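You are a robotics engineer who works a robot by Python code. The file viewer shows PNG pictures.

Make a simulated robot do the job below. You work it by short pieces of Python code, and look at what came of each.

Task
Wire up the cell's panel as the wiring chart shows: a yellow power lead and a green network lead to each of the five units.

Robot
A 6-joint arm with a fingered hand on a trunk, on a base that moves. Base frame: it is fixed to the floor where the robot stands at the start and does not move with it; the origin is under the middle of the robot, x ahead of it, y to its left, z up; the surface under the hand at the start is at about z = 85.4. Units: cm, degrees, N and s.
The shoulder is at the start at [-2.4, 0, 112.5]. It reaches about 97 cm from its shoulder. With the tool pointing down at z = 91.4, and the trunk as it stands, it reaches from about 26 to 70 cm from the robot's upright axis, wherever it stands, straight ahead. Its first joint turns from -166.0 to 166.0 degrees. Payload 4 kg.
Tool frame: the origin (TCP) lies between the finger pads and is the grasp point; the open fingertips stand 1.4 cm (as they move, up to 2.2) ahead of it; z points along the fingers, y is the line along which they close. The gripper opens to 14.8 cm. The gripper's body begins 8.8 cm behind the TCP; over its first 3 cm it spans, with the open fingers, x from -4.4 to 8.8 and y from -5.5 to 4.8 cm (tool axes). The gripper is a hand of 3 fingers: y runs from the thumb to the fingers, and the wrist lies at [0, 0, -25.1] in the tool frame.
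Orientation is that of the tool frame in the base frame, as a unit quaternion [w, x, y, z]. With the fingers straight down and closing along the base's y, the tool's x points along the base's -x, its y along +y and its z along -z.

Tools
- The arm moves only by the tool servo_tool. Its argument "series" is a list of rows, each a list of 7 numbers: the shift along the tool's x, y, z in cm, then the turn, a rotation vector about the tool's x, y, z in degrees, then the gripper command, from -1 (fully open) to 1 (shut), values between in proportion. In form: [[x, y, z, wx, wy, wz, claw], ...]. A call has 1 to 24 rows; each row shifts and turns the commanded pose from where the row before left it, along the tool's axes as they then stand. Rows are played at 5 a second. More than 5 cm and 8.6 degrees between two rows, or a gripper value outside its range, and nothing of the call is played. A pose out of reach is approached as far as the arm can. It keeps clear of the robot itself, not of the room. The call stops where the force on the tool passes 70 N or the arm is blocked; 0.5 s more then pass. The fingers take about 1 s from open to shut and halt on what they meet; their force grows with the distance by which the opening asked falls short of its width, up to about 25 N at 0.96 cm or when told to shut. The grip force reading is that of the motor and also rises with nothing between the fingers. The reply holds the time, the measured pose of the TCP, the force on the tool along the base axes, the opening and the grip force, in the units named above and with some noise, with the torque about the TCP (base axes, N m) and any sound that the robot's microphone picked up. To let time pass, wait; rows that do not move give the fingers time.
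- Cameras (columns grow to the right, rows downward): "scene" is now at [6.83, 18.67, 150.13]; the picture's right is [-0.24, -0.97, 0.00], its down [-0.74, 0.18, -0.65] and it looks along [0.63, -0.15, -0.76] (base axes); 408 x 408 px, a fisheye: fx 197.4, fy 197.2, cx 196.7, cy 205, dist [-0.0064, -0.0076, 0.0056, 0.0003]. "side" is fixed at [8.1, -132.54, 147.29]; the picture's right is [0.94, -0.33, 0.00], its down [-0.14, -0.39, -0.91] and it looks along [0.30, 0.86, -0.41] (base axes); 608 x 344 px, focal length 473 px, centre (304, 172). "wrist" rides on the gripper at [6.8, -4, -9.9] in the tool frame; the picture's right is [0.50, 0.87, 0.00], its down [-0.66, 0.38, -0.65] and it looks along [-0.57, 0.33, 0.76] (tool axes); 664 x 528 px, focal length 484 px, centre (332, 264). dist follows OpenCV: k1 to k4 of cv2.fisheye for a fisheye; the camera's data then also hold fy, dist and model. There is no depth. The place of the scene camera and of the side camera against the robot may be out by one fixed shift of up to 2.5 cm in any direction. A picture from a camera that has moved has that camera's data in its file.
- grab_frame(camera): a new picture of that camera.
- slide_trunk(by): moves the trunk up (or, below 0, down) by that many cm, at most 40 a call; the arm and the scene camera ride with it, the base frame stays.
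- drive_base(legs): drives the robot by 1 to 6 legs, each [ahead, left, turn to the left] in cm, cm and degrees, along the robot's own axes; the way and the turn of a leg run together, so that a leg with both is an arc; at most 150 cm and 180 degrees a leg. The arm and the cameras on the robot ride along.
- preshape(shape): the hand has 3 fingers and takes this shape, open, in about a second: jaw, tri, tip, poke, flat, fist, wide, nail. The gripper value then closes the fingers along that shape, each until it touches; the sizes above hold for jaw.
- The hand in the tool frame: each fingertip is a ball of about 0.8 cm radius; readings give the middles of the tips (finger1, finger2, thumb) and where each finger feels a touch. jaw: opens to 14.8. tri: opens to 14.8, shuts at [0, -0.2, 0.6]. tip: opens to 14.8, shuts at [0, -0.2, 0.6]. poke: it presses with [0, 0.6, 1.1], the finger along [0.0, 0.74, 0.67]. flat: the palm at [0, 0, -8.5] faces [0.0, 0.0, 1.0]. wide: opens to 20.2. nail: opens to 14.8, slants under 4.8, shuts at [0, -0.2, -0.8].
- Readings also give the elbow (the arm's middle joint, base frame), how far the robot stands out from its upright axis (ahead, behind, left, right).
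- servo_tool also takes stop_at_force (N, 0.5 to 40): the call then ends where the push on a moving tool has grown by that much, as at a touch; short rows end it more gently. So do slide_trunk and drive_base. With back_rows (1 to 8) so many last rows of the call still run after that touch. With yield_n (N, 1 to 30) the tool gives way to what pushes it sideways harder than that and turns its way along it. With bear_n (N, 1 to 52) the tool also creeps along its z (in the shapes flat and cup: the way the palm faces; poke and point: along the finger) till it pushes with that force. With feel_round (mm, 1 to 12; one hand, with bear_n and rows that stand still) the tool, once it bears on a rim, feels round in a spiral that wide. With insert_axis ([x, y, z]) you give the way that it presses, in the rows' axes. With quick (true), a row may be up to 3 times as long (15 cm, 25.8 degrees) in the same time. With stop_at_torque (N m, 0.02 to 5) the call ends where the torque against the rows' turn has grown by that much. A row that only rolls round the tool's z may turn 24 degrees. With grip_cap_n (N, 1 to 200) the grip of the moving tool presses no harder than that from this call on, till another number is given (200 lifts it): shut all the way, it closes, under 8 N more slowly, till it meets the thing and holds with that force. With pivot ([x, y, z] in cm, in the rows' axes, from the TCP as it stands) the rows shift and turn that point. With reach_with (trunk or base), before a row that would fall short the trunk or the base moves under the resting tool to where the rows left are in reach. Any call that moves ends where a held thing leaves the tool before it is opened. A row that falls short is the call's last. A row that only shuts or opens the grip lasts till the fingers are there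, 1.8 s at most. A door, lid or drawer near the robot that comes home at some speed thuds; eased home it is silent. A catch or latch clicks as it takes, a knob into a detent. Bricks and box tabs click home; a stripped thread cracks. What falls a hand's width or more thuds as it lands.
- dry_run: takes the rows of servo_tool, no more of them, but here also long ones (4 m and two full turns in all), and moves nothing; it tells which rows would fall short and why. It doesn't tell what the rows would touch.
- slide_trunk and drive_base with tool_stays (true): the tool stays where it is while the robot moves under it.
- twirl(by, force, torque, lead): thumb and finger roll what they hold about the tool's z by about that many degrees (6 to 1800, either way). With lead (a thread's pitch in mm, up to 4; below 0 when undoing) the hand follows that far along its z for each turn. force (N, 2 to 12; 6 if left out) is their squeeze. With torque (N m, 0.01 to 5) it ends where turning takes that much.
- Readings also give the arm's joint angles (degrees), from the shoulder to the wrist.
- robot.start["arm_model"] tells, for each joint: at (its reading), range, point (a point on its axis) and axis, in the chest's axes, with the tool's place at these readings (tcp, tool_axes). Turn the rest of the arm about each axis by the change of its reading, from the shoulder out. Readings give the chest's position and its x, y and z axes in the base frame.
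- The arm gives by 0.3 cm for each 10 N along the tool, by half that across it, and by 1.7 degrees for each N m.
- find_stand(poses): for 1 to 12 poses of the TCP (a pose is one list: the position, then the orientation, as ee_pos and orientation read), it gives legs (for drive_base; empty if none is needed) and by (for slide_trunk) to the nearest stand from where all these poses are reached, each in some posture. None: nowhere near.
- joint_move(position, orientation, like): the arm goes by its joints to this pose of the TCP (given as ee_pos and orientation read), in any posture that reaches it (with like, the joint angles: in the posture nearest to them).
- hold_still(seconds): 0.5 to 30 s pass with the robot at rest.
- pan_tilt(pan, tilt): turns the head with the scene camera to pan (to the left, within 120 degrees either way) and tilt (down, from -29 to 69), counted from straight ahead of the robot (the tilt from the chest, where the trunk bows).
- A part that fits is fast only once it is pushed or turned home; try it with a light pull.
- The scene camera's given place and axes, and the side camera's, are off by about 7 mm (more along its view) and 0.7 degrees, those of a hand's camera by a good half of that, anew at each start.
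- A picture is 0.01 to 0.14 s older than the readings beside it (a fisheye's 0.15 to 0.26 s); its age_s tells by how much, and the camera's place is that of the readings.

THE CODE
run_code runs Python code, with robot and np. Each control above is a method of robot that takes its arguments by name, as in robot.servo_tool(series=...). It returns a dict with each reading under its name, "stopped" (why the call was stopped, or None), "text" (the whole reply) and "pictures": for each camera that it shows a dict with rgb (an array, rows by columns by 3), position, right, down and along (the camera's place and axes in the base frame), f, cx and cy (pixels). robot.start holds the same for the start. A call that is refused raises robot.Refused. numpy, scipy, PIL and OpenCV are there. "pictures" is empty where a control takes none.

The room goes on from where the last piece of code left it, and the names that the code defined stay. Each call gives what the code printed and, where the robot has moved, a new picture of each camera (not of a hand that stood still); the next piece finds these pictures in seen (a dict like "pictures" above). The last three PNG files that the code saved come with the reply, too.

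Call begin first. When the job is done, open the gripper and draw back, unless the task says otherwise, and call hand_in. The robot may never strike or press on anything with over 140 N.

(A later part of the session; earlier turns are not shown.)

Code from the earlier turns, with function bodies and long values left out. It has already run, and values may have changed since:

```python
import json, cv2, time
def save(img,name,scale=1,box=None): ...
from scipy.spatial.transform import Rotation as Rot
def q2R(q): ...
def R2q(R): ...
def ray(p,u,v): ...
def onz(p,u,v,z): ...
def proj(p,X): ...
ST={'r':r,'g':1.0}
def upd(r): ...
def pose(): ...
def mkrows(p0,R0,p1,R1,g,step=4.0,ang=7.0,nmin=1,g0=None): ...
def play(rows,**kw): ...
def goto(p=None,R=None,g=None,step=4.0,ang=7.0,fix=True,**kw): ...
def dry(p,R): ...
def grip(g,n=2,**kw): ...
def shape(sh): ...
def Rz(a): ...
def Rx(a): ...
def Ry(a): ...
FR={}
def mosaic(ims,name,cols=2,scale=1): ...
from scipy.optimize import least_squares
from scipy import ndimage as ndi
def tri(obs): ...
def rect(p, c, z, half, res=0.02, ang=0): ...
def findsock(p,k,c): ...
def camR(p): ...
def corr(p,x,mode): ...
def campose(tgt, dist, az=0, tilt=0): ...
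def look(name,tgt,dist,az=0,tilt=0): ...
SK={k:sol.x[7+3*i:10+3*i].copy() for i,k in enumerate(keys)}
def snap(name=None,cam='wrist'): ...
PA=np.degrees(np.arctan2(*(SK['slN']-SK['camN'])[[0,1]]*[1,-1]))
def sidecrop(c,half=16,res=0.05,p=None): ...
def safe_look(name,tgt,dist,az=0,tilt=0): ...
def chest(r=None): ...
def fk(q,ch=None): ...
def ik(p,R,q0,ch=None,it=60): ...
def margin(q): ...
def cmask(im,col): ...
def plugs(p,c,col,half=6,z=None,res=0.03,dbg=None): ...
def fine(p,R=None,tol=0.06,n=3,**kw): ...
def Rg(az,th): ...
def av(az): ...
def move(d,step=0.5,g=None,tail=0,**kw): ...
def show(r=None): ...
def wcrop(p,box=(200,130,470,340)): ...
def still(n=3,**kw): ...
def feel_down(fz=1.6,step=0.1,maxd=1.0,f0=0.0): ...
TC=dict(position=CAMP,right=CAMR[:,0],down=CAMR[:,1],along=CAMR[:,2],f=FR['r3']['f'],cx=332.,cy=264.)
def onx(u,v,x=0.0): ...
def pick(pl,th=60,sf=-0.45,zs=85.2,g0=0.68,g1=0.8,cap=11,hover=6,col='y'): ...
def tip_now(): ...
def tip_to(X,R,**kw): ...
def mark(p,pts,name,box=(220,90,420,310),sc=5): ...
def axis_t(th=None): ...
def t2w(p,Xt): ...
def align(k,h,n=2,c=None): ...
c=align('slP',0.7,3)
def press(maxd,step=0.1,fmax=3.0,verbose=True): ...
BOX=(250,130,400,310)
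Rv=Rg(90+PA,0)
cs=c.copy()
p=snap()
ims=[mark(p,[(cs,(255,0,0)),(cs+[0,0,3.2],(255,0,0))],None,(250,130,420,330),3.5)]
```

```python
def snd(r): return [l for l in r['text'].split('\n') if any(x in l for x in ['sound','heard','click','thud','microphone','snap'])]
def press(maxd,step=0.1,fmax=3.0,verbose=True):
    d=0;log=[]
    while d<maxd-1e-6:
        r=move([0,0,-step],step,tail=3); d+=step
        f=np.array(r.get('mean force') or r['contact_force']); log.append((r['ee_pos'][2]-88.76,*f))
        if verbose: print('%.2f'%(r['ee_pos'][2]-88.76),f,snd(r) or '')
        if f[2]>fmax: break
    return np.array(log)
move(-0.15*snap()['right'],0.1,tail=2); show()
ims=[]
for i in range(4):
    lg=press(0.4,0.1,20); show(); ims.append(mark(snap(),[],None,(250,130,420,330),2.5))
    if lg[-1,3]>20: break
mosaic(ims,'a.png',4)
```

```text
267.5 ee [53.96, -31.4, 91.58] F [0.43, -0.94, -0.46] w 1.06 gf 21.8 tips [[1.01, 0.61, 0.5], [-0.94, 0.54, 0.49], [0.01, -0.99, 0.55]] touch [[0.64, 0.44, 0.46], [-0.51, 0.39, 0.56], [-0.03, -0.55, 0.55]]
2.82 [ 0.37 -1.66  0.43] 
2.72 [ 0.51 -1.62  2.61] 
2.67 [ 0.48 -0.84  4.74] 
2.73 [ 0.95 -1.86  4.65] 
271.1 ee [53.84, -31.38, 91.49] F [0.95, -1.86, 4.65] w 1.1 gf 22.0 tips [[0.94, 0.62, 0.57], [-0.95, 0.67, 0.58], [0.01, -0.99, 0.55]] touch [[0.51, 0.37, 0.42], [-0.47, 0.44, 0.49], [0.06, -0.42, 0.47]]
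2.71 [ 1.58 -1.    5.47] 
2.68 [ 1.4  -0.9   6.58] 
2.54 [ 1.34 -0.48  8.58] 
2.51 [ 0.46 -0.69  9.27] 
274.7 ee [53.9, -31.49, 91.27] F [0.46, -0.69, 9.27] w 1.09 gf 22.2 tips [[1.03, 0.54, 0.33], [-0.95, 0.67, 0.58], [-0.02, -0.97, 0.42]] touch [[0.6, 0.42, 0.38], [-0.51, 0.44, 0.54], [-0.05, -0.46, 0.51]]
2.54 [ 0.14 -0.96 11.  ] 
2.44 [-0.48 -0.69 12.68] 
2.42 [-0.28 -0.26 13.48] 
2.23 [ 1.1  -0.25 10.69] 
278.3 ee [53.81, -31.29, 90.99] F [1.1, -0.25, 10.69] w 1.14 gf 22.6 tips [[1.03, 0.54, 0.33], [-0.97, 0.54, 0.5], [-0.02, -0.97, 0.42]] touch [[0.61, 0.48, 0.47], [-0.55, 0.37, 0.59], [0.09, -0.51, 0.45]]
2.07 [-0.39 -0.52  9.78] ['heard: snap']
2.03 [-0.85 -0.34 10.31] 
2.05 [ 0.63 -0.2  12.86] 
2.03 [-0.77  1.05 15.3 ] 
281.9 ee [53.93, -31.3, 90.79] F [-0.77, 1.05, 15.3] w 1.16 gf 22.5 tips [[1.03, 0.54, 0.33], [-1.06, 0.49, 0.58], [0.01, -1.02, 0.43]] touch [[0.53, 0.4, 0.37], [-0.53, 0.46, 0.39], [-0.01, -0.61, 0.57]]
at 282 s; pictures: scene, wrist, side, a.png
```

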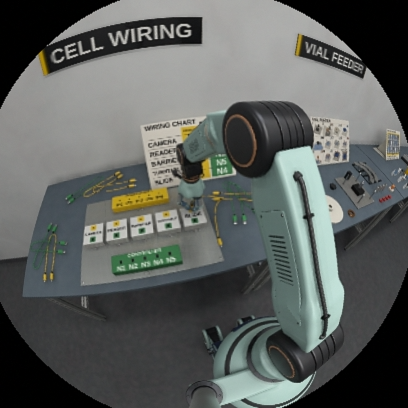

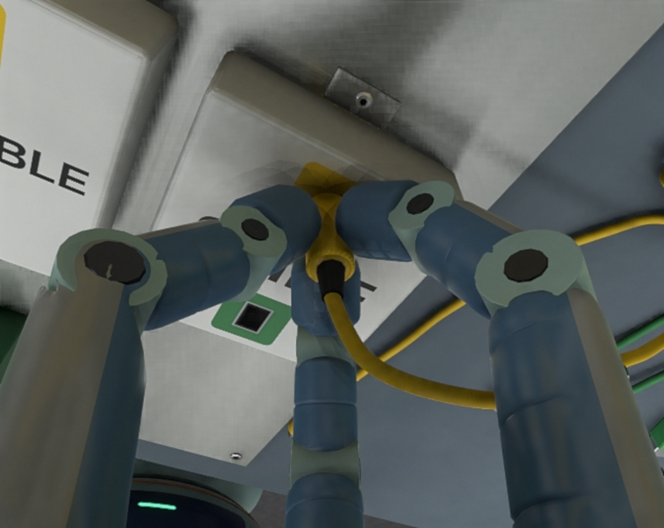

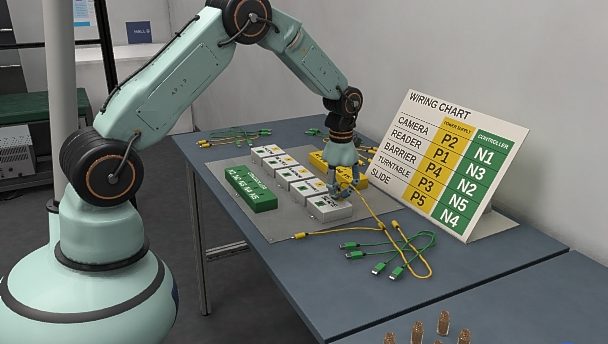

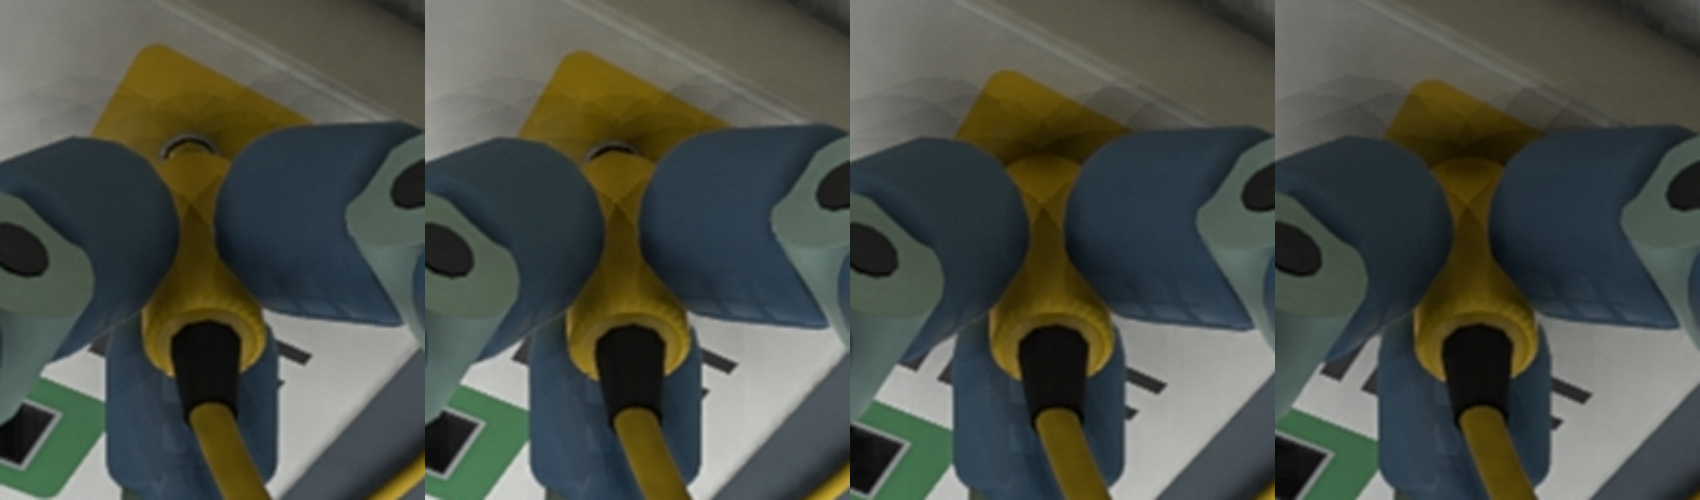

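```python
lg=press(0.2,0.1,19)
def pull(fmin=-2.5,maxd=1.6):
    d=0
    while d<maxd:
        r=ST['r']; f=np.array(r.get('mean force') or r['contact_force'])
        st=0.25 if f[2]>6 else 0.1
        r=move([0,0,st],st,tail=3); d+=st
        f=np.array(r.get('mean force') or r['contact_force'])
        if snd(r): print(snd(r))
        if f[2]<fmin: break
    print('pull %.2f'%(r['ee_pos'][2]-88.76),f); return f[2]<fmin
pull()
move([0,0,-0.1],0.1); grip(0.55,3); show()
p=snap(); mark(p,[(cs,(255,0,0)),(cs+[0,0,2.65],(255,0,0))],'a.png',(250,130,420,330),3.5)
move([0,0,3],1); move(3*av(90+PA)+[0,0,5],2); grip(-0.6)
safe_look('r4',[47,-42,86],32,20,-10)
print(plugs(FR['r4'],[42,-42],'y',half=12,dbg='b.png',z=85.9))
```

```text
2.06 [-0.55 -0.35 17.  ] 
2.04 [-1.02  0.92 19.39] 
pull 2.33 [ 1.93 -0.25 -3.1 ]
295.0 ee [53.69, -31.3, 91.16] F [0.49, 0.14, -1.46] w 3.46 gf 0.1 tips [[2.15, 1.25, 0.58], [-2.21, 1.17, 0.56], [-0.01, -2.39, 0.55]] touch None
goto err 0.39274792422862104 0.16791335136538765
r4 [50.8, -40.86, 105.25] [3.9, 4.7, 0.0, 122.5, 29.3, 17.7, 78.3]
[{'c': array([ 40.08, -40.64,  85.9 ]), 'az': -172.32355739563965, 'L': 2.63, 'W': 1.23}]
at 304 s; pictures: scene, wrist, side, a.png, b.png
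```

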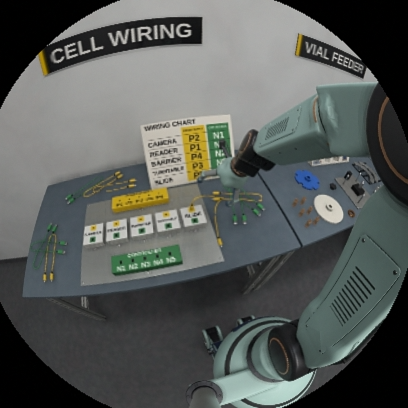

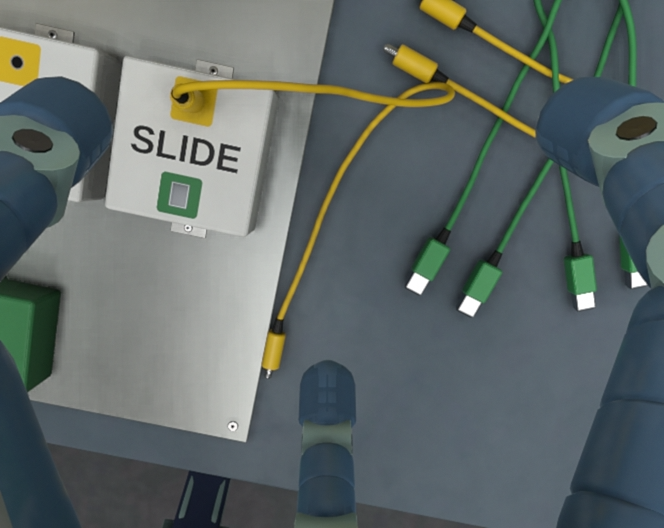

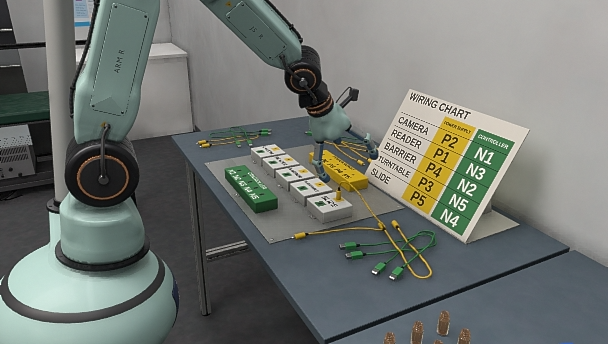

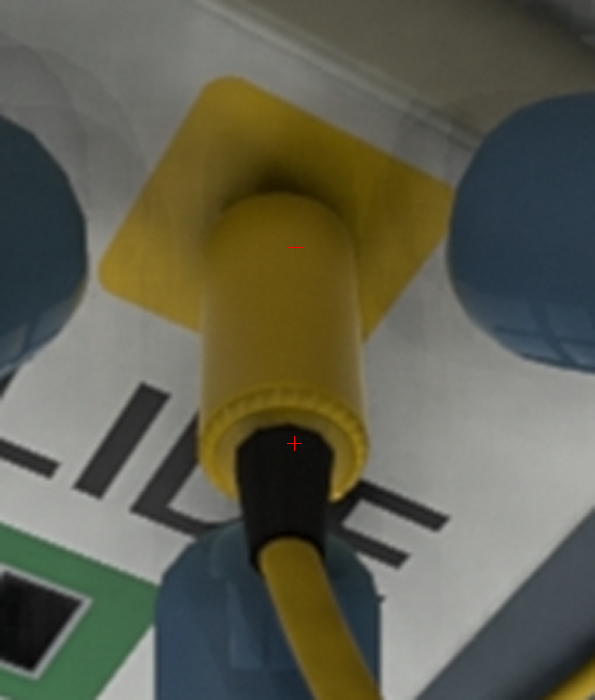

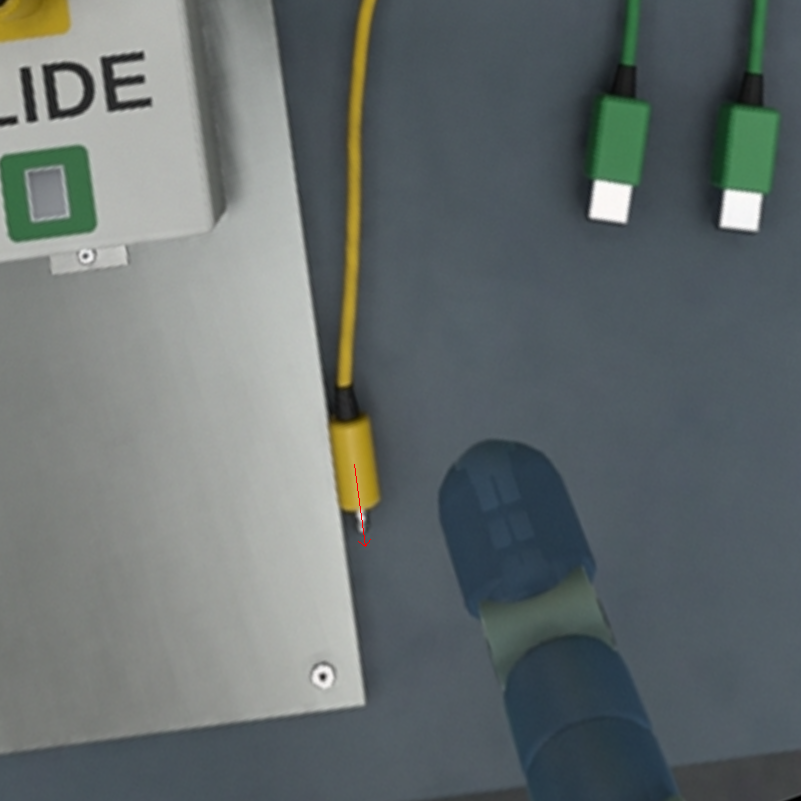

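```python
from scipy.spatial import ConvexHull
def ring(r,s,n=20): 
    t=np.linspace(0,2*np.pi,n,endpoint=False); return np.stack([r*np.cos(t),r*np.sin(t),np.full(n,s)],1)
def rbox(w,h,s,ch=0.1): 
    return np.array([[a*(w/2-c1),b*(h/2-c2),s] for a in(-1,1) for b in(-1,1) for c1,c2 in((0,ch),(ch,0))])
GH=1.15
def model(col):
    if col=='y':
        return dict(body=np.vstack([ring(0.62,1.325),ring(0.69,1.24),ring(0.69,-1.2),ring(0.58,-1.325)]),
                    rel=np.vstack([ring(0.375,-1.325),ring(0.265,-2.225)]),
                    tip=np.vstack([ring(0.275,1.325),ring(0.275,1.95),ring(0.19,2.15),ring(0.02,2.225)]),L=2.225)
    return dict(body=np.vstack([rbox(1.35,GH-0.15,1.275),rbox(1.5,GH,1.18),rbox(1.5,GH,-1.18),rbox(1.35,GH-0.15,-1.275)]),
                rel=np.vstack([ring(0.36,-1.275),ring(0.25,-2.175)]),
                tip=np.vstack([rbox(1.17,0.8,1.275,0.02),rbox(1.17,0.8,2.475,0.02)]),L=2.475)
def plugR(x):
    # x=[cx,cy,cz,theta,yaw,roll]; columns: width axis, thickness axis, plug axis (tool frame)
    return Rx(90-x[3])@Ry(x[4])@Rz(x[5])
def sd(V,P):
    h=ConvexHull(V); return (P@h.equations[:,:2].T+h.equations[:,2]).max(1)
def classes(im,col):
    f=im.astype(float); h=cv2.cvtColor(im,cv2.COLOR_RGB2HSV).astype(float)
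    mx=f.max(2); sat=h[...,1]; hue=h[...,0]
    if col=='y': c=np.clip(((f[...,0]+f[...,1])/2-f[...,2])/(mx+8)/0.55,0,1)
    else: c=np.clip((f[...,1]-(f[...,0]+f[...,2])/2)/(mx+8)/0.28,0,1)*(f[...,1]>f[...,2])
    fing=(hue>92)&(hue<115)&(sat>85)&(mx>18)
    blk=np.clip((62-mx)/14,0,1)*np.clip((0.3-np.abs(f[...,2]-f[...,0])/(mx+8))/0.12,0,1)*(1-c)
    return c,blk,fing
def fitplug(p,col,x0=None,xc=0.0,usebody=True,box=(255,150,420,325)):
    im=p['rgb'][box[1]:box[3],box[0]:box[2]]
    c,blk,fing=classes(im,col)
    fing=ndi.binary_dilation(ndi.binary_opening(fing,iterations=1),iterations=2)
    M=model(col)
    x0=np.array(x0 if x0 is not None else [xc,0.2,0.95,60,0,0],float)
    ys,xs=np.mgrid[box[1]:box[3],box[0]:box[2]]; P=np.stack([xs.ravel(),ys.ravel()],1).astype(float)
    def parts(x): 
        R=plugR(x); return {k:proj(TC,M[k]@R.T+x[:3]) for k in('body','rel','tip')}
    x=x0.copy()
    for band,soft in[(12,2.5),(6,1.0),(4,0.7)]:
        pr=parts(x); db=sd(pr['body'],P); dr=sd(pr['rel'],P); dt=sd(pr['tip'],P)
        R=plugR(x); cord=proj(TC,np.vstack([ring(0.3,-2.3),ring(0.6,-3.2)])@R.T+x[:3]); dc=sd(cord,P)
        s1=(np.abs(db)<band)&~fing.ravel()&(dr>2)&((dt>1)|(db<0))&(dc>0)
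        s2=(np.abs(dr)<band)
        if not usebody: s1&=db<-0.5
        def res(x):
            pr=parts(x)
            ob=1/(1+np.exp(sd(pr['body'],P[s1])/soft)); orl=1/(1+np.exp(sd(pr['rel'],P[s2])/soft))
            R=plugR(x); pinch=x[:3]-0.45*R[:,2]
            return np.r_[ob-c.ravel()[s1],orl-blk.ravel()[s2],(pinch[0]-xc)/0.02,x[4]/1.5,x[5]/(1.5 if col=='g' else 0.01)]
        so=least_squares(res,x,x_scale=[.1,.1,.1,3,3,3],diff_step=None,max_nfev=25); x=so.x
    R=plugR(x)
    return dict(x=x,R=R,tip=x[:3]+M['L']*R[:,2],rms=float(np.sqrt(np.mean(so.fun**2))),col=col)
def overlay(p,F,box=(255,150,420,325),sc=4,pts=()):
    im=mark(p,pts,None,box,sc); M=model(F['col'])
    for k in('body','rel','tip'):
        V=proj(TC,M[k]@F['R'].T+F['x'][:3]); V=V[ConvexHull(V).vertices]
        cv2.polylines(im,[np.round(((V-box[:2]+0.5)*sc-0.5)*8).astype(np.int32)],True,(255,0,255),1,cv2.LINE_AA,3)
    return im
ims=[]
for p,x0 in[(ST['pre'],[0,1,1.35,60,0,0]),(ST['held'],None),(FR['i1'],None)]:
    t0=time.time(); F=fitplug(p,'y',x0,xc=-0.05); print(F['x'],F['tip'],F['rms'],time.time()-t0); ims.append(overlay(p,F))
mosaic(ims,'a.png',3)
```

```text
[-0.06  1.05  1.56 61.95 -0.56 -0.  ] [-0.09  0.    3.52] 0.4012664419551835 1.1411161422729492
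[-0.08  0.23  1.26 57.92 -1.99  0.  ] [-0.16 -0.95  3.15] 0.4369240033379459 0.8068056106567383
[-0.12  0.66  1.49 69.94 -3.66  0.  ] [-0.26 -0.1   3.57] 0.425904085490658 0.7803628444671631
at 304 s; pictures: a.png
```

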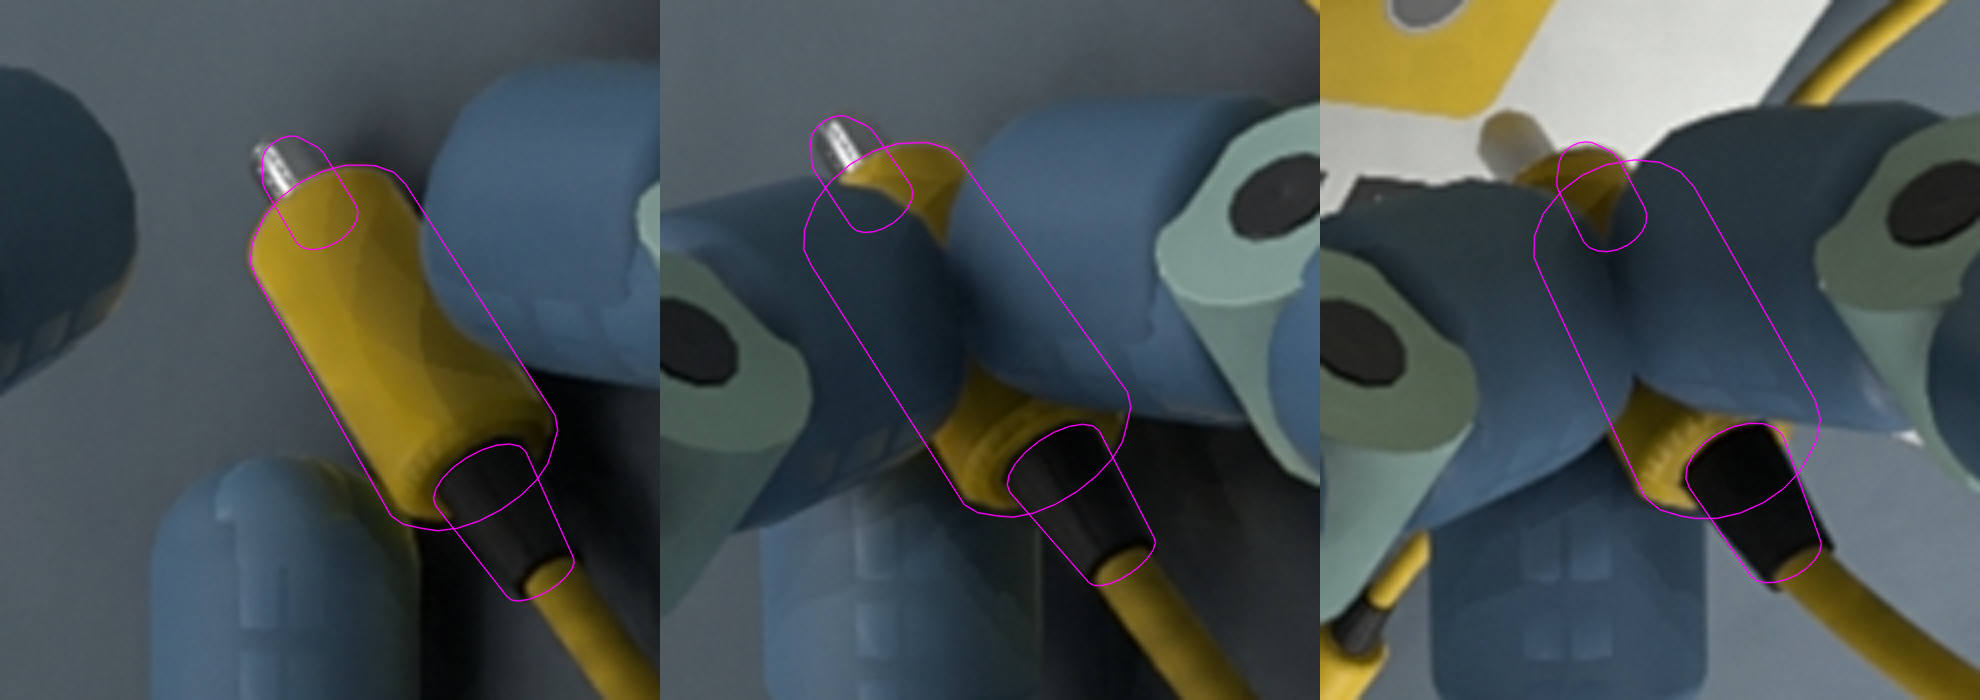

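```python
def fitplug(p,col,x0=None,xc=-0.05,box=(255,150,420,325),free=False):
    im=p['rgb'][box[1]:box[3],box[0]:box[2]]
    c,blk,fing=classes(im,col); c=np.clip((c-0.25)/0.6,0,1)
    fing=ndi.binary_dilation(ndi.binary_opening(fing,iterations=1),iterations=2)
    M=dict(model(col)); e=M['rel'][:,2].min(); M['cord']=np.vstack([ring(0.215,e),ring(0.215,e-0.5)])
    x0=np.array(x0 if x0 is not None else [xc,0.23,1.25,58,0,0],float)
    ys,xs=np.mgrid[box[1]:box[3],box[0]:box[2]]; P=np.stack([xs.ravel(),ys.ravel()],1).astype(float); cf=c.ravel()
    def parts(x): 
        R=plugR(x); return {k:proj(TC,M[k]@R.T+x[:3]) for k in('body','rel','tip','cord')}
    x=x0.copy()
    for band,soft in[(9,2.0),(6,1.0),(4,0.7),(4,0.7)]:
        pr=parts(x); db=sd(pr['body'],P); dr=sd(pr['rel'],P); dt=sd(pr['tip'],P)
        R=plugR(x); far=proj(TC,np.vstack([ring(0.3,e-0.45),ring(0.9,e-0.6),ring(0.9,e-1.6)])@R.T+x[:3])
        s1=((np.abs(db)<band)|(np.abs(dr)<band))&~fing.ravel()&((dt>2)|(db<-1))&(sd(far,P)>0)
        Q=P[s1]
        def res(x):
            pr=parts(x); o={k:1/(1+np.exp(np.clip(sd(pr[k],Q)/soft,-30,30))) for k in('body','rel','cord')}
            pred=np.maximum(o['body']*(1-o['rel']),o['cord'])
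            R=plugR(x); pinch=x[:3]-0.45*R[:,2]
            return np.r_[pred-cf[s1],(pinch[0]-xc)/(0.3 if free else 0.02),x[4]/(8 if free else 1.5),x[5]/(2.5 if col=='g' else 0.01),(x[3]-x0[3])/8]
        so=least_squares(res,x,x_scale=[.1,.1,.1,3,3,3],max_nfev=20); x=so.x
    R=plugR(x)
    return dict(x=x,R=R,tip=x[:3]+M['L']*R[:,2],rms=float(np.sqrt(np.mean(so.fun**2))),col=col)
ims=[]
for p,x0 in[(ST['pre'],[0,1,1.45,60,0,0]),(ST['held'],None),(FR['i1'],None)]:
    t0=time.time(); F=fitplug(p,'y',x0,xc=-0.05); print(F['x'],F['tip'],F['rms'],time.time()-t0); ims.append(overlay(p,F,sc=3))
mosaic(ims,'a.png',3)
```

```text
[-0.08  1.06  1.6  61.19 -1.35 -0.  ] [-0.13 -0.01  3.55] 0.22838539310790576 0.7574584484100342
[-0.08  0.24  1.26 58.73 -1.77  0.  ] [-0.15 -0.92  3.16] 0.16991966643367068 0.6947391033172607
[-0.1   0.66  1.37 69.71 -4.74  0.  ] [-0.28 -0.1   3.45] 0.35628927108205144 1.0830683708190918
at 304 s; pictures: a.png
```

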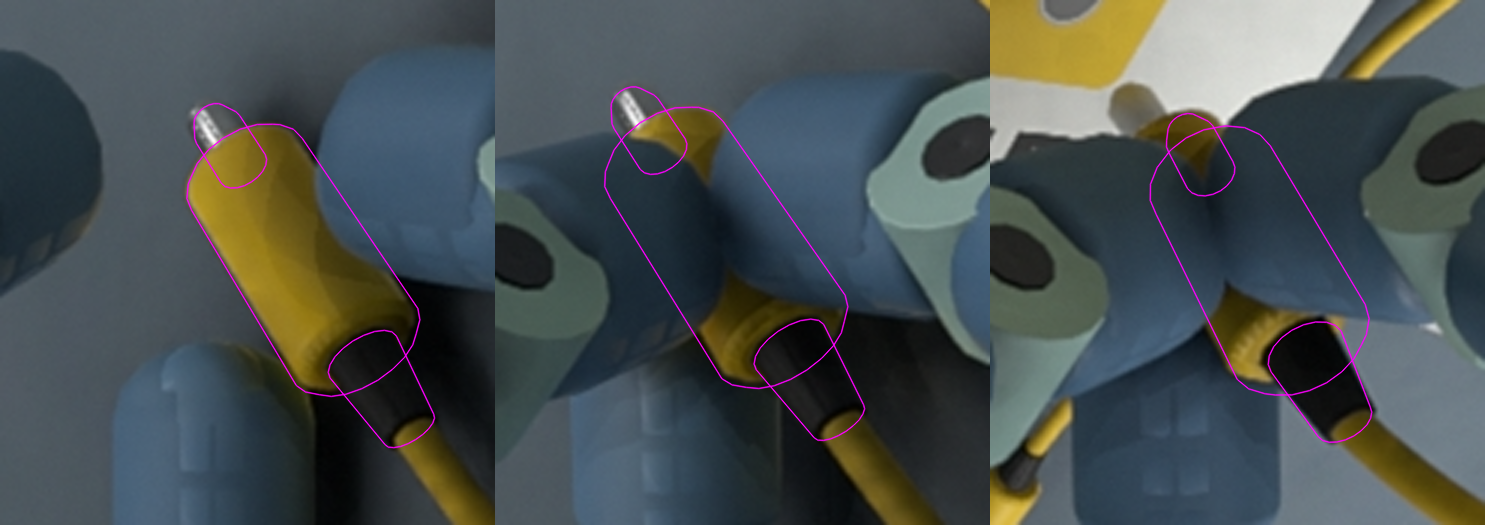

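```python
FM=np.zeros((528,664),np.uint8)
cv2.fillPoly(FM,[np.array([(240,205),(270,198),(296,193),(312,200),(322,203),(327,187),(342,172),(430,170),(430,262),(372,254),(345,250),(335,240),(326,254),(310,266),(240,300)])],1)
_classes=classes
def classes(im,col,box=(255,150,420,325),static=True):
    c,blk,fing=_classes(im,col)
    if im.shape[:2]==(box[3]-box[1],box[2]-box[0]) and ST.get('static',True):
        fing=fing|((FM[box[1]:box[3],box[0]:box[2]]>0)&(c<0.5))
    return c,blk,fing
ims=[]
for p,x0 in[(ST['held'],None),(FR['i1'],None)]:
    F=fitplug(p,'y',x0,xc=-0.05); print(F['x'],F['tip'],F['rms']); ims.append(overlay(p,F,sc=3))
mosaic(ims,'a.png',3)
pl=plugs(FR['r4'],[40,-41],'y',z=85.9)[0]; print(pl)
def uv2(u,v,z=None):
    x=u*av(PA)+v*av(PA+90); x[2]=0 if z is None else z; return x
def xy2uv(X): return np.array([X[:2]@av(PA)[:2],X[:2]@av(PA+90)[:2]])
print(xy2uv(pl['c']))
for th in (35,40):
    R=Rg(pl['az'],th); q,e=ik(pl['c']+[0,0,1],R,ST['r']['joint angles']); print(th,q,e,margin(q))
```

```text
[-0.07  0.23  1.26 58.6  -1.59  0.  ] [-0.13 -0.93  3.16] 0.14522676559384956
[-0.08  0.27  1.23 54.23 -2.27 -0.  ] [-0.17 -1.03  3.04] 0.18775234203186172
{'c': array([ 40.09, -40.64,  85.9 ]), 'az': -172.5498250316944, 'L': 2.62, 'W': 1.23}
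[ 34.33 -45.61]
35 [-1.82 43.65  0.   92.54  1.16 71.22  1.61] 0.00538826965111535 43.77633909905539
40 [-1.75 47.01  0.   87.85  1.25 77.55  1.55] 0.0067509257843204 37.44722760529996
at 304 s; pictures: a.png
```

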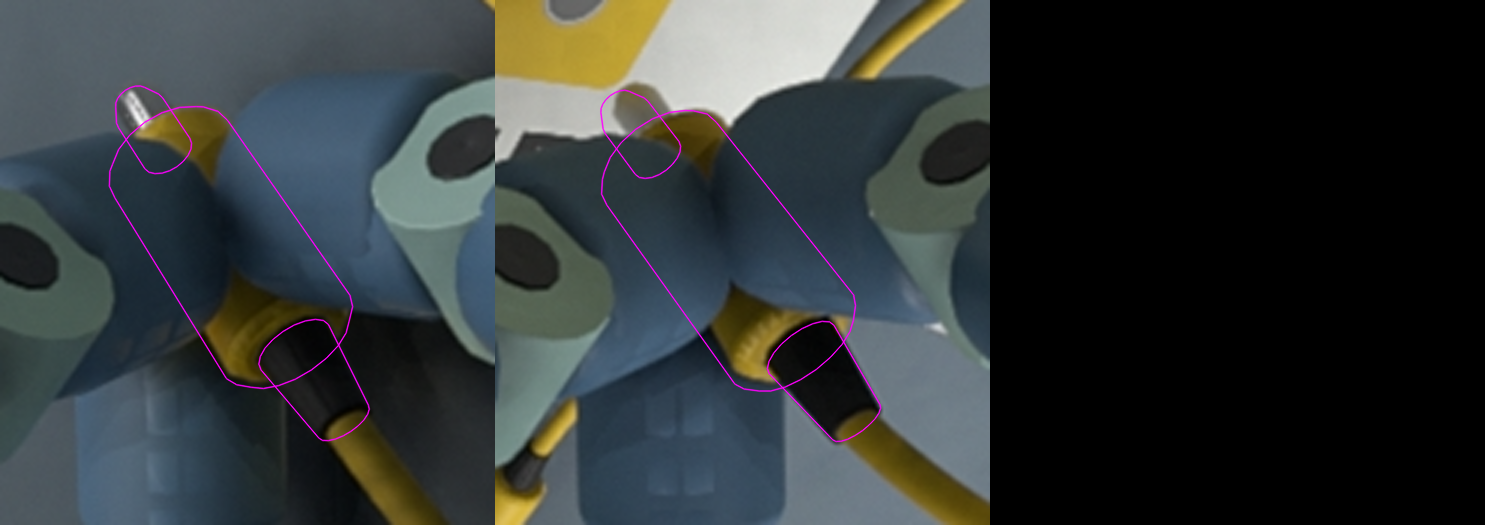

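```python
def grasp_pose(c,az,th,zs,sf=-0.45,g=0.8):
    R=Rg(az,th); rr=(1-g)*3.5+0.12   # y of the finger tips
    pg=np.array(c,float)+sf*av(az)-R@[0,0.55,0.58]; pg[2]=zs+0.85-(R@[0,rr,0.58])[2]
    return pg,R
def close_on(g1=0.8,cap=8,gend=0.95):
    grip(g1,2,grip_cap_n=5)
    ok,f=feel_down(1.5,0.1,1.0); print('table',ok,f,ST['r']['ee_pos'],ST['r'].get('touch'))
    ims=[wcrop(snap())]
    move([0,0,-0.1],0.1,g=g1+0.06,tail=2)
    move([0,0,-0.1],0.1,g=g1+0.12,tail=2); show()
    r=grip(gend,4,grip_cap_n=cap)
    r=move([0,0,0.8],0.3,tail=2); show(); ST['held']=snap(); ims.append(wcrop(ST['held']))
    return ims
pg,R=grasp_pose(pl['c'],pl['az'],40,85.2+0.35,g=0.62)
grip(0.62,grip_cap_n=5)
goto(pg+[0,0,12],R); fine(pg+[0,0,1.5],R)
move([0,0,-1.4],0.3,stop_at_force=3); show(); ims=[wcrop(snap())]
move(-2.3*av(PA+90),0.3,tail=1); show(); ims.append(wcrop(snap()))
mosaic(ims,'a.png',2,2.5)
```

```text
goto err 0.36102410890165626 0.13037095039728683
315.2 ee [40.76, -40.65, 87.96] F [0.1, 0.2, -0.3] w 2.76 gf 0.1 tips [[1.89, 1.09, 0.6], [-1.92, 1.1, 0.64], [0.01, -2.23, 0.61]] touch None
317.1 ee [40.94, -43.0, 87.88] F [0.2, 0.2, 0.5] w 2.76 gf 0.0 tips [[1.89, 1.09, 0.6], [-1.92, 1.1, 0.64], [0.01, -2.23, 0.61]] touch None
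at 317 s; pictures: scene, wrist, side, a.png
```

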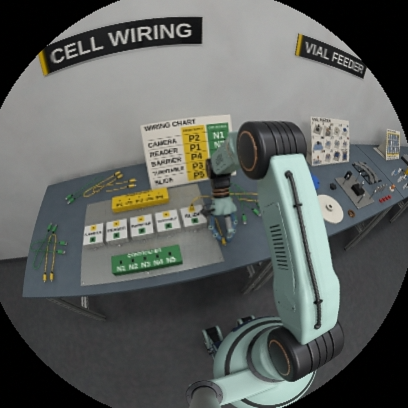

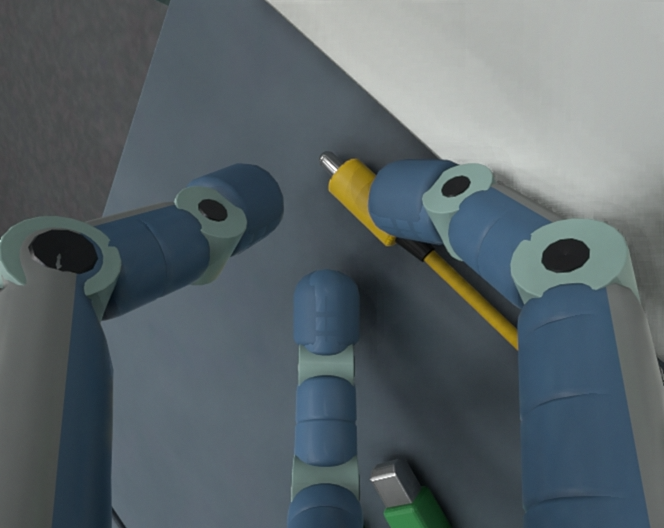

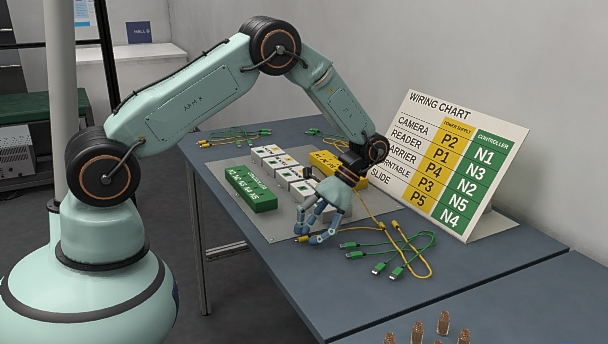

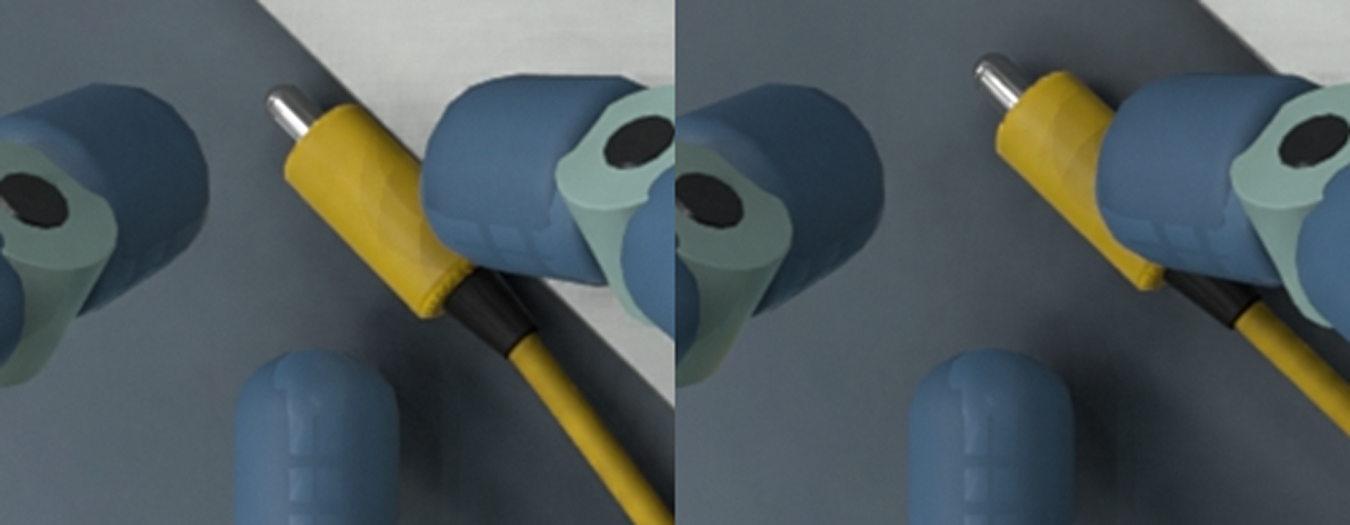

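```python
move([0,0,-0.55],0.15,tail=1); grip(0.72,2); show()
ims=close_on(0.8,7)
mosaic(ims,'a.png',2,2.5)
```

```text
319.5 ee [40.94, -42.97, 87.32] F [0.17, 0.11, 0.06] w 1.94 gf 0.2 tips [[1.45, 0.92, 0.66], [-1.51, 0.93, 0.56], [-0.06, -1.82, 0.65]] touch None
table True [ 0.26 -0.26  2.21] [40.8, -42.98, 86.84] [[0.78, 0.93, 0.65], [-0.79, 0.86, 1.17], None]
328.4 ee [40.77, -43.09, 86.56] F [-0.11, -0.29, 2.1] w 1.36 gf 4.5 tips [[1.3, 0.51, 0.47], [-1.22, 0.37, 0.51], [0.0, -0.96, 0.34]] touch [[0.74, 0.7, 0.64], [-0.69, 0.53, 0.72], [-0.03, -0.59, 0.86]]
330.5 ee [40.85, -43.05, 87.3] F [0.39, 0.02, -0.25] w 1.3 gf 6.9 tips [[1.19, 0.47, 0.45], [-1.12, 0.45, 0.35], [0.05, -0.82, 0.33]] touch [[0.59, 0.58, 0.58], [-0.57, 0.47, 0.61], [0.01, -0.36, 0.8]]
at 331 s; pictures: scene, wrist, side, a.png
```

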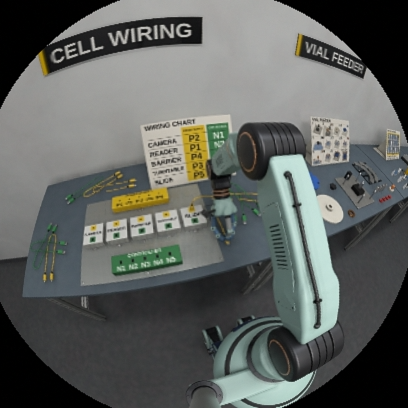

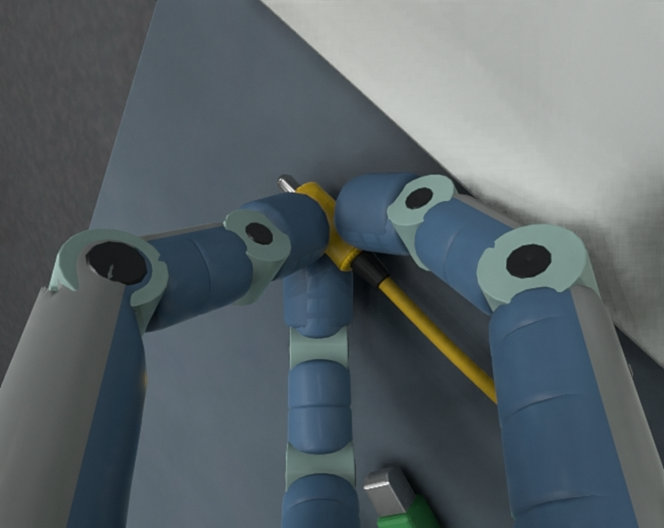

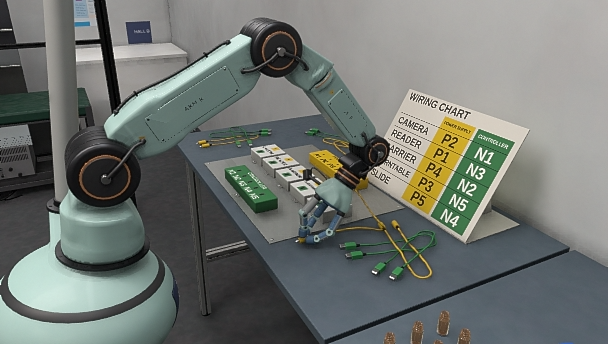

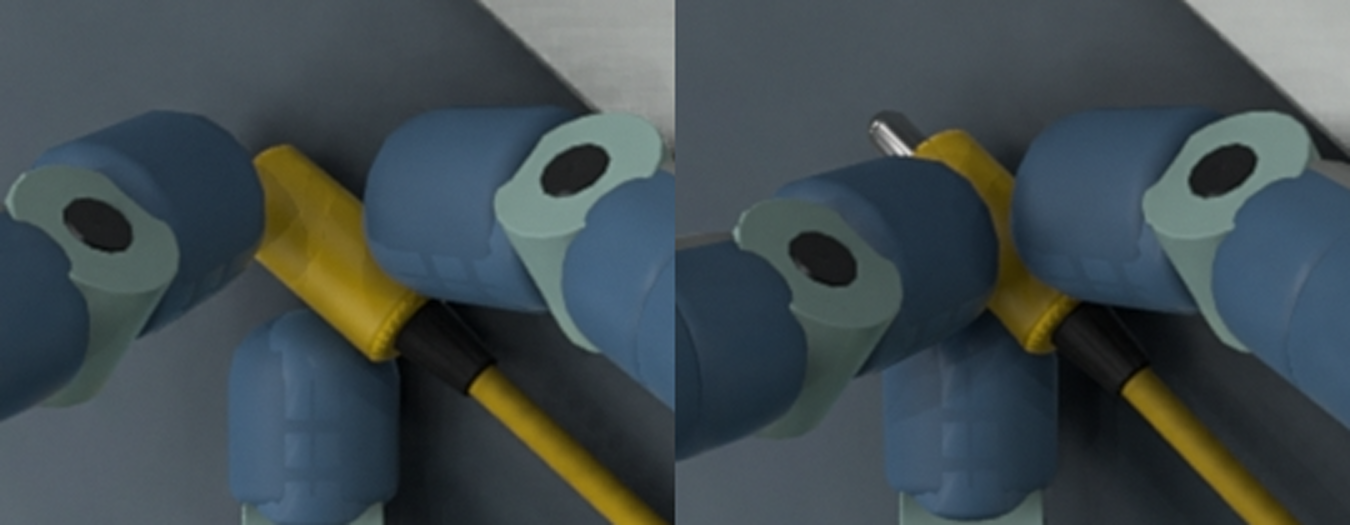

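```python
PIN=np.array([0,0.45,0.5])
def gopt(X,R,pt=PIN,step=3,ang=6,**kw):
    # move a tool-fixed point on a straight line while turning
    p0,R0=pose(); A=p0+R0@pt; X=np.array(X,float)
    rv=Rot.from_matrix(R0.T@R).as_rotvec()
    n=int(max(1,np.ceil(np.linalg.norm(X-A)/step),np.ceil(np.degrees(np.linalg.norm(rv))/ang)))
    rows=[];pp,Rp=p0,R0
    for i in range(1,n+1):
        Ri=R0@Rot.from_rotvec(rv*i/n).as_matrix(); pi=A+(X-A)*i/n-Ri@pt
        rows+=mkrows(pp,Rp,pi,Ri,ST['g'],step=4.9,ang=8.5); pp,Rp=pi,Ri
    return play(rows+[[0,0,0,0,0,0,ST['g']]],**kw)
def ptnow(pt=PIN):
    p,R=pose(); return p+R@pt
def setdown(u,v,az,th,zs=85.2):
    X=uv2(u,v,zs+0.85)
    gopt(X+[0,0,2.5],Rg(az,th)); fine(X+[0,0,0.6]-Rg(az,th)@PIN,Rg(az,th))
    ok,f=feel_down(0.8,0.15,1.2); print('down',ok,f,ptnow())
def retilt(az,th,g=0.78):
    move([0,0,0.3],0.15,g=g,tail=3)
    pt=np.array([0,0.8,0.58]); X=ptnow(pt)
    gopt(X+[0,0,0.15],Rg(az,th),pt,ang=3); fine(X+[0,0,0.15]-Rg(az,th)@pt,Rg(az,th))
move([0,0,2],1)
setdown(34.5,-53,90+PA,40); ims=[wcrop(snap())]
retilt(90+PA,60); show(); ST['pre']=snap(); ims.append(wcrop(ST['pre']))
ST['static']=False; F=fitplug(ST['pre'],'y',[0,0.6,1.3,60,0,0],xc=0,free=True); ST['static']=True; print(F['x']); ims.append(overlay(ST['pre'],F,sc=1))
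mosaic(ims,'a.png',3,2)
```

```text
down True [ 0.07 -0.04  0.82] [ 41.2  -47.98  86.07]
346.7 ee [41.27, -48.03, 86.99] F [-0.1, -0.5, 0.7] w 1.67 gf 0.1 tips [[1.28, 0.49, 0.42], [-1.14, 0.33, 0.39], [0.0, -0.96, 0.4]] touch [[0.83, 1.02, 0.55], None, None]
[ -0.89   0.69   2.48  51.37 -36.98   0.  ]
at 347 s; pictures: scene, wrist, side, a.png
```

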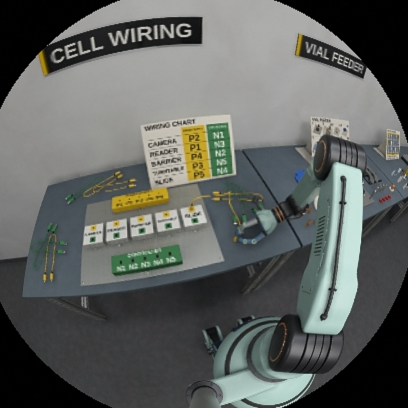

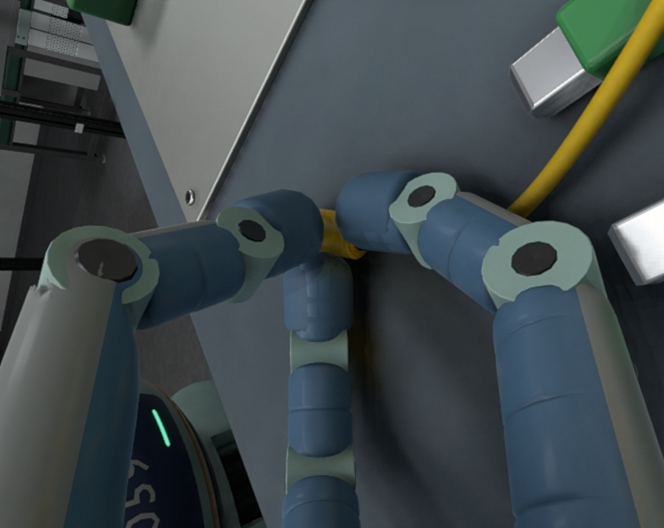

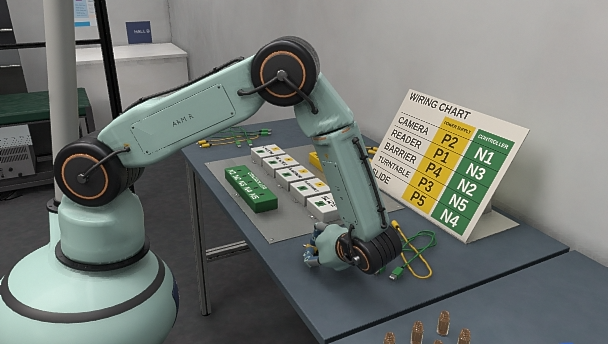

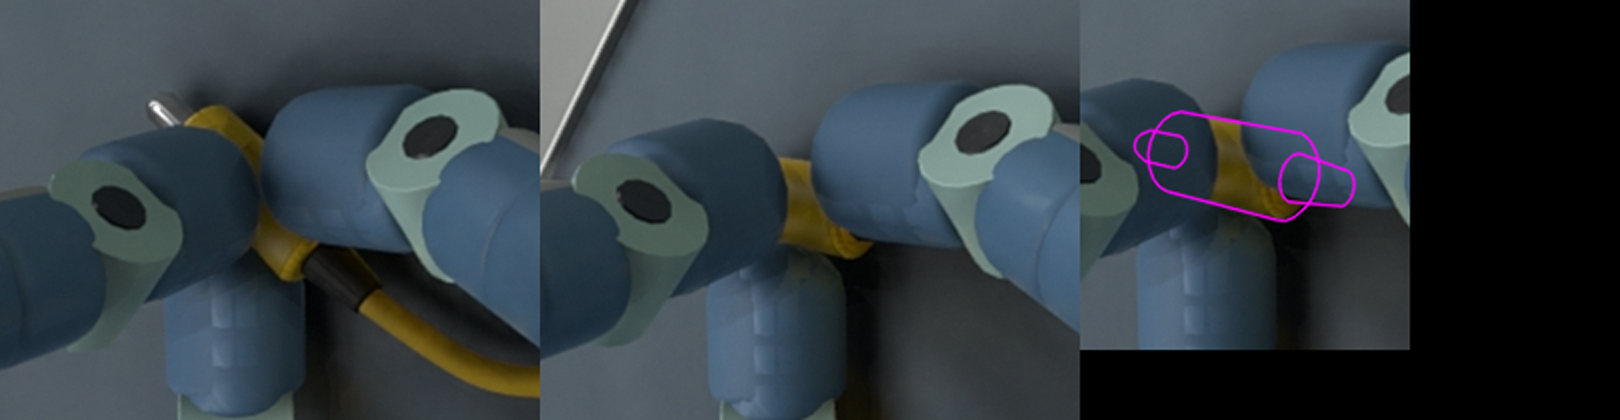

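```python
move([0,0,0.5],0.25,g=0.55,tail=4); show(); move([0,0,5],1.5); grip(-0.6)
safe_look('r4',[47,-46,86],32,20,-10)
pls=plugs(FR['r4'],[42,-47],'y',half=12,dbg='b.png',z=85.9); print(pls)
```

```text
348.8 ee [41.34, -48.07, 87.32] F [0.1, 0.1, 0.56] w 3.38 gf 0.0 tips [[2.19, 1.28, 0.6], [-2.09, 1.18, 0.57], [0.02, -2.52, 0.6]] touch None
r4 [50.57, -44.77, 104.86] [10.1, 4.9, 0.0, 123.0, 38.5, 19.9, 65.0]
[{'c': array([ 41.48, -46.61,  85.9 ]), 'az': -171.59854185346265, 'L': 2.67, 'W': 1.3}]
at 354 s; pictures: scene, wrist, side, b.png
```

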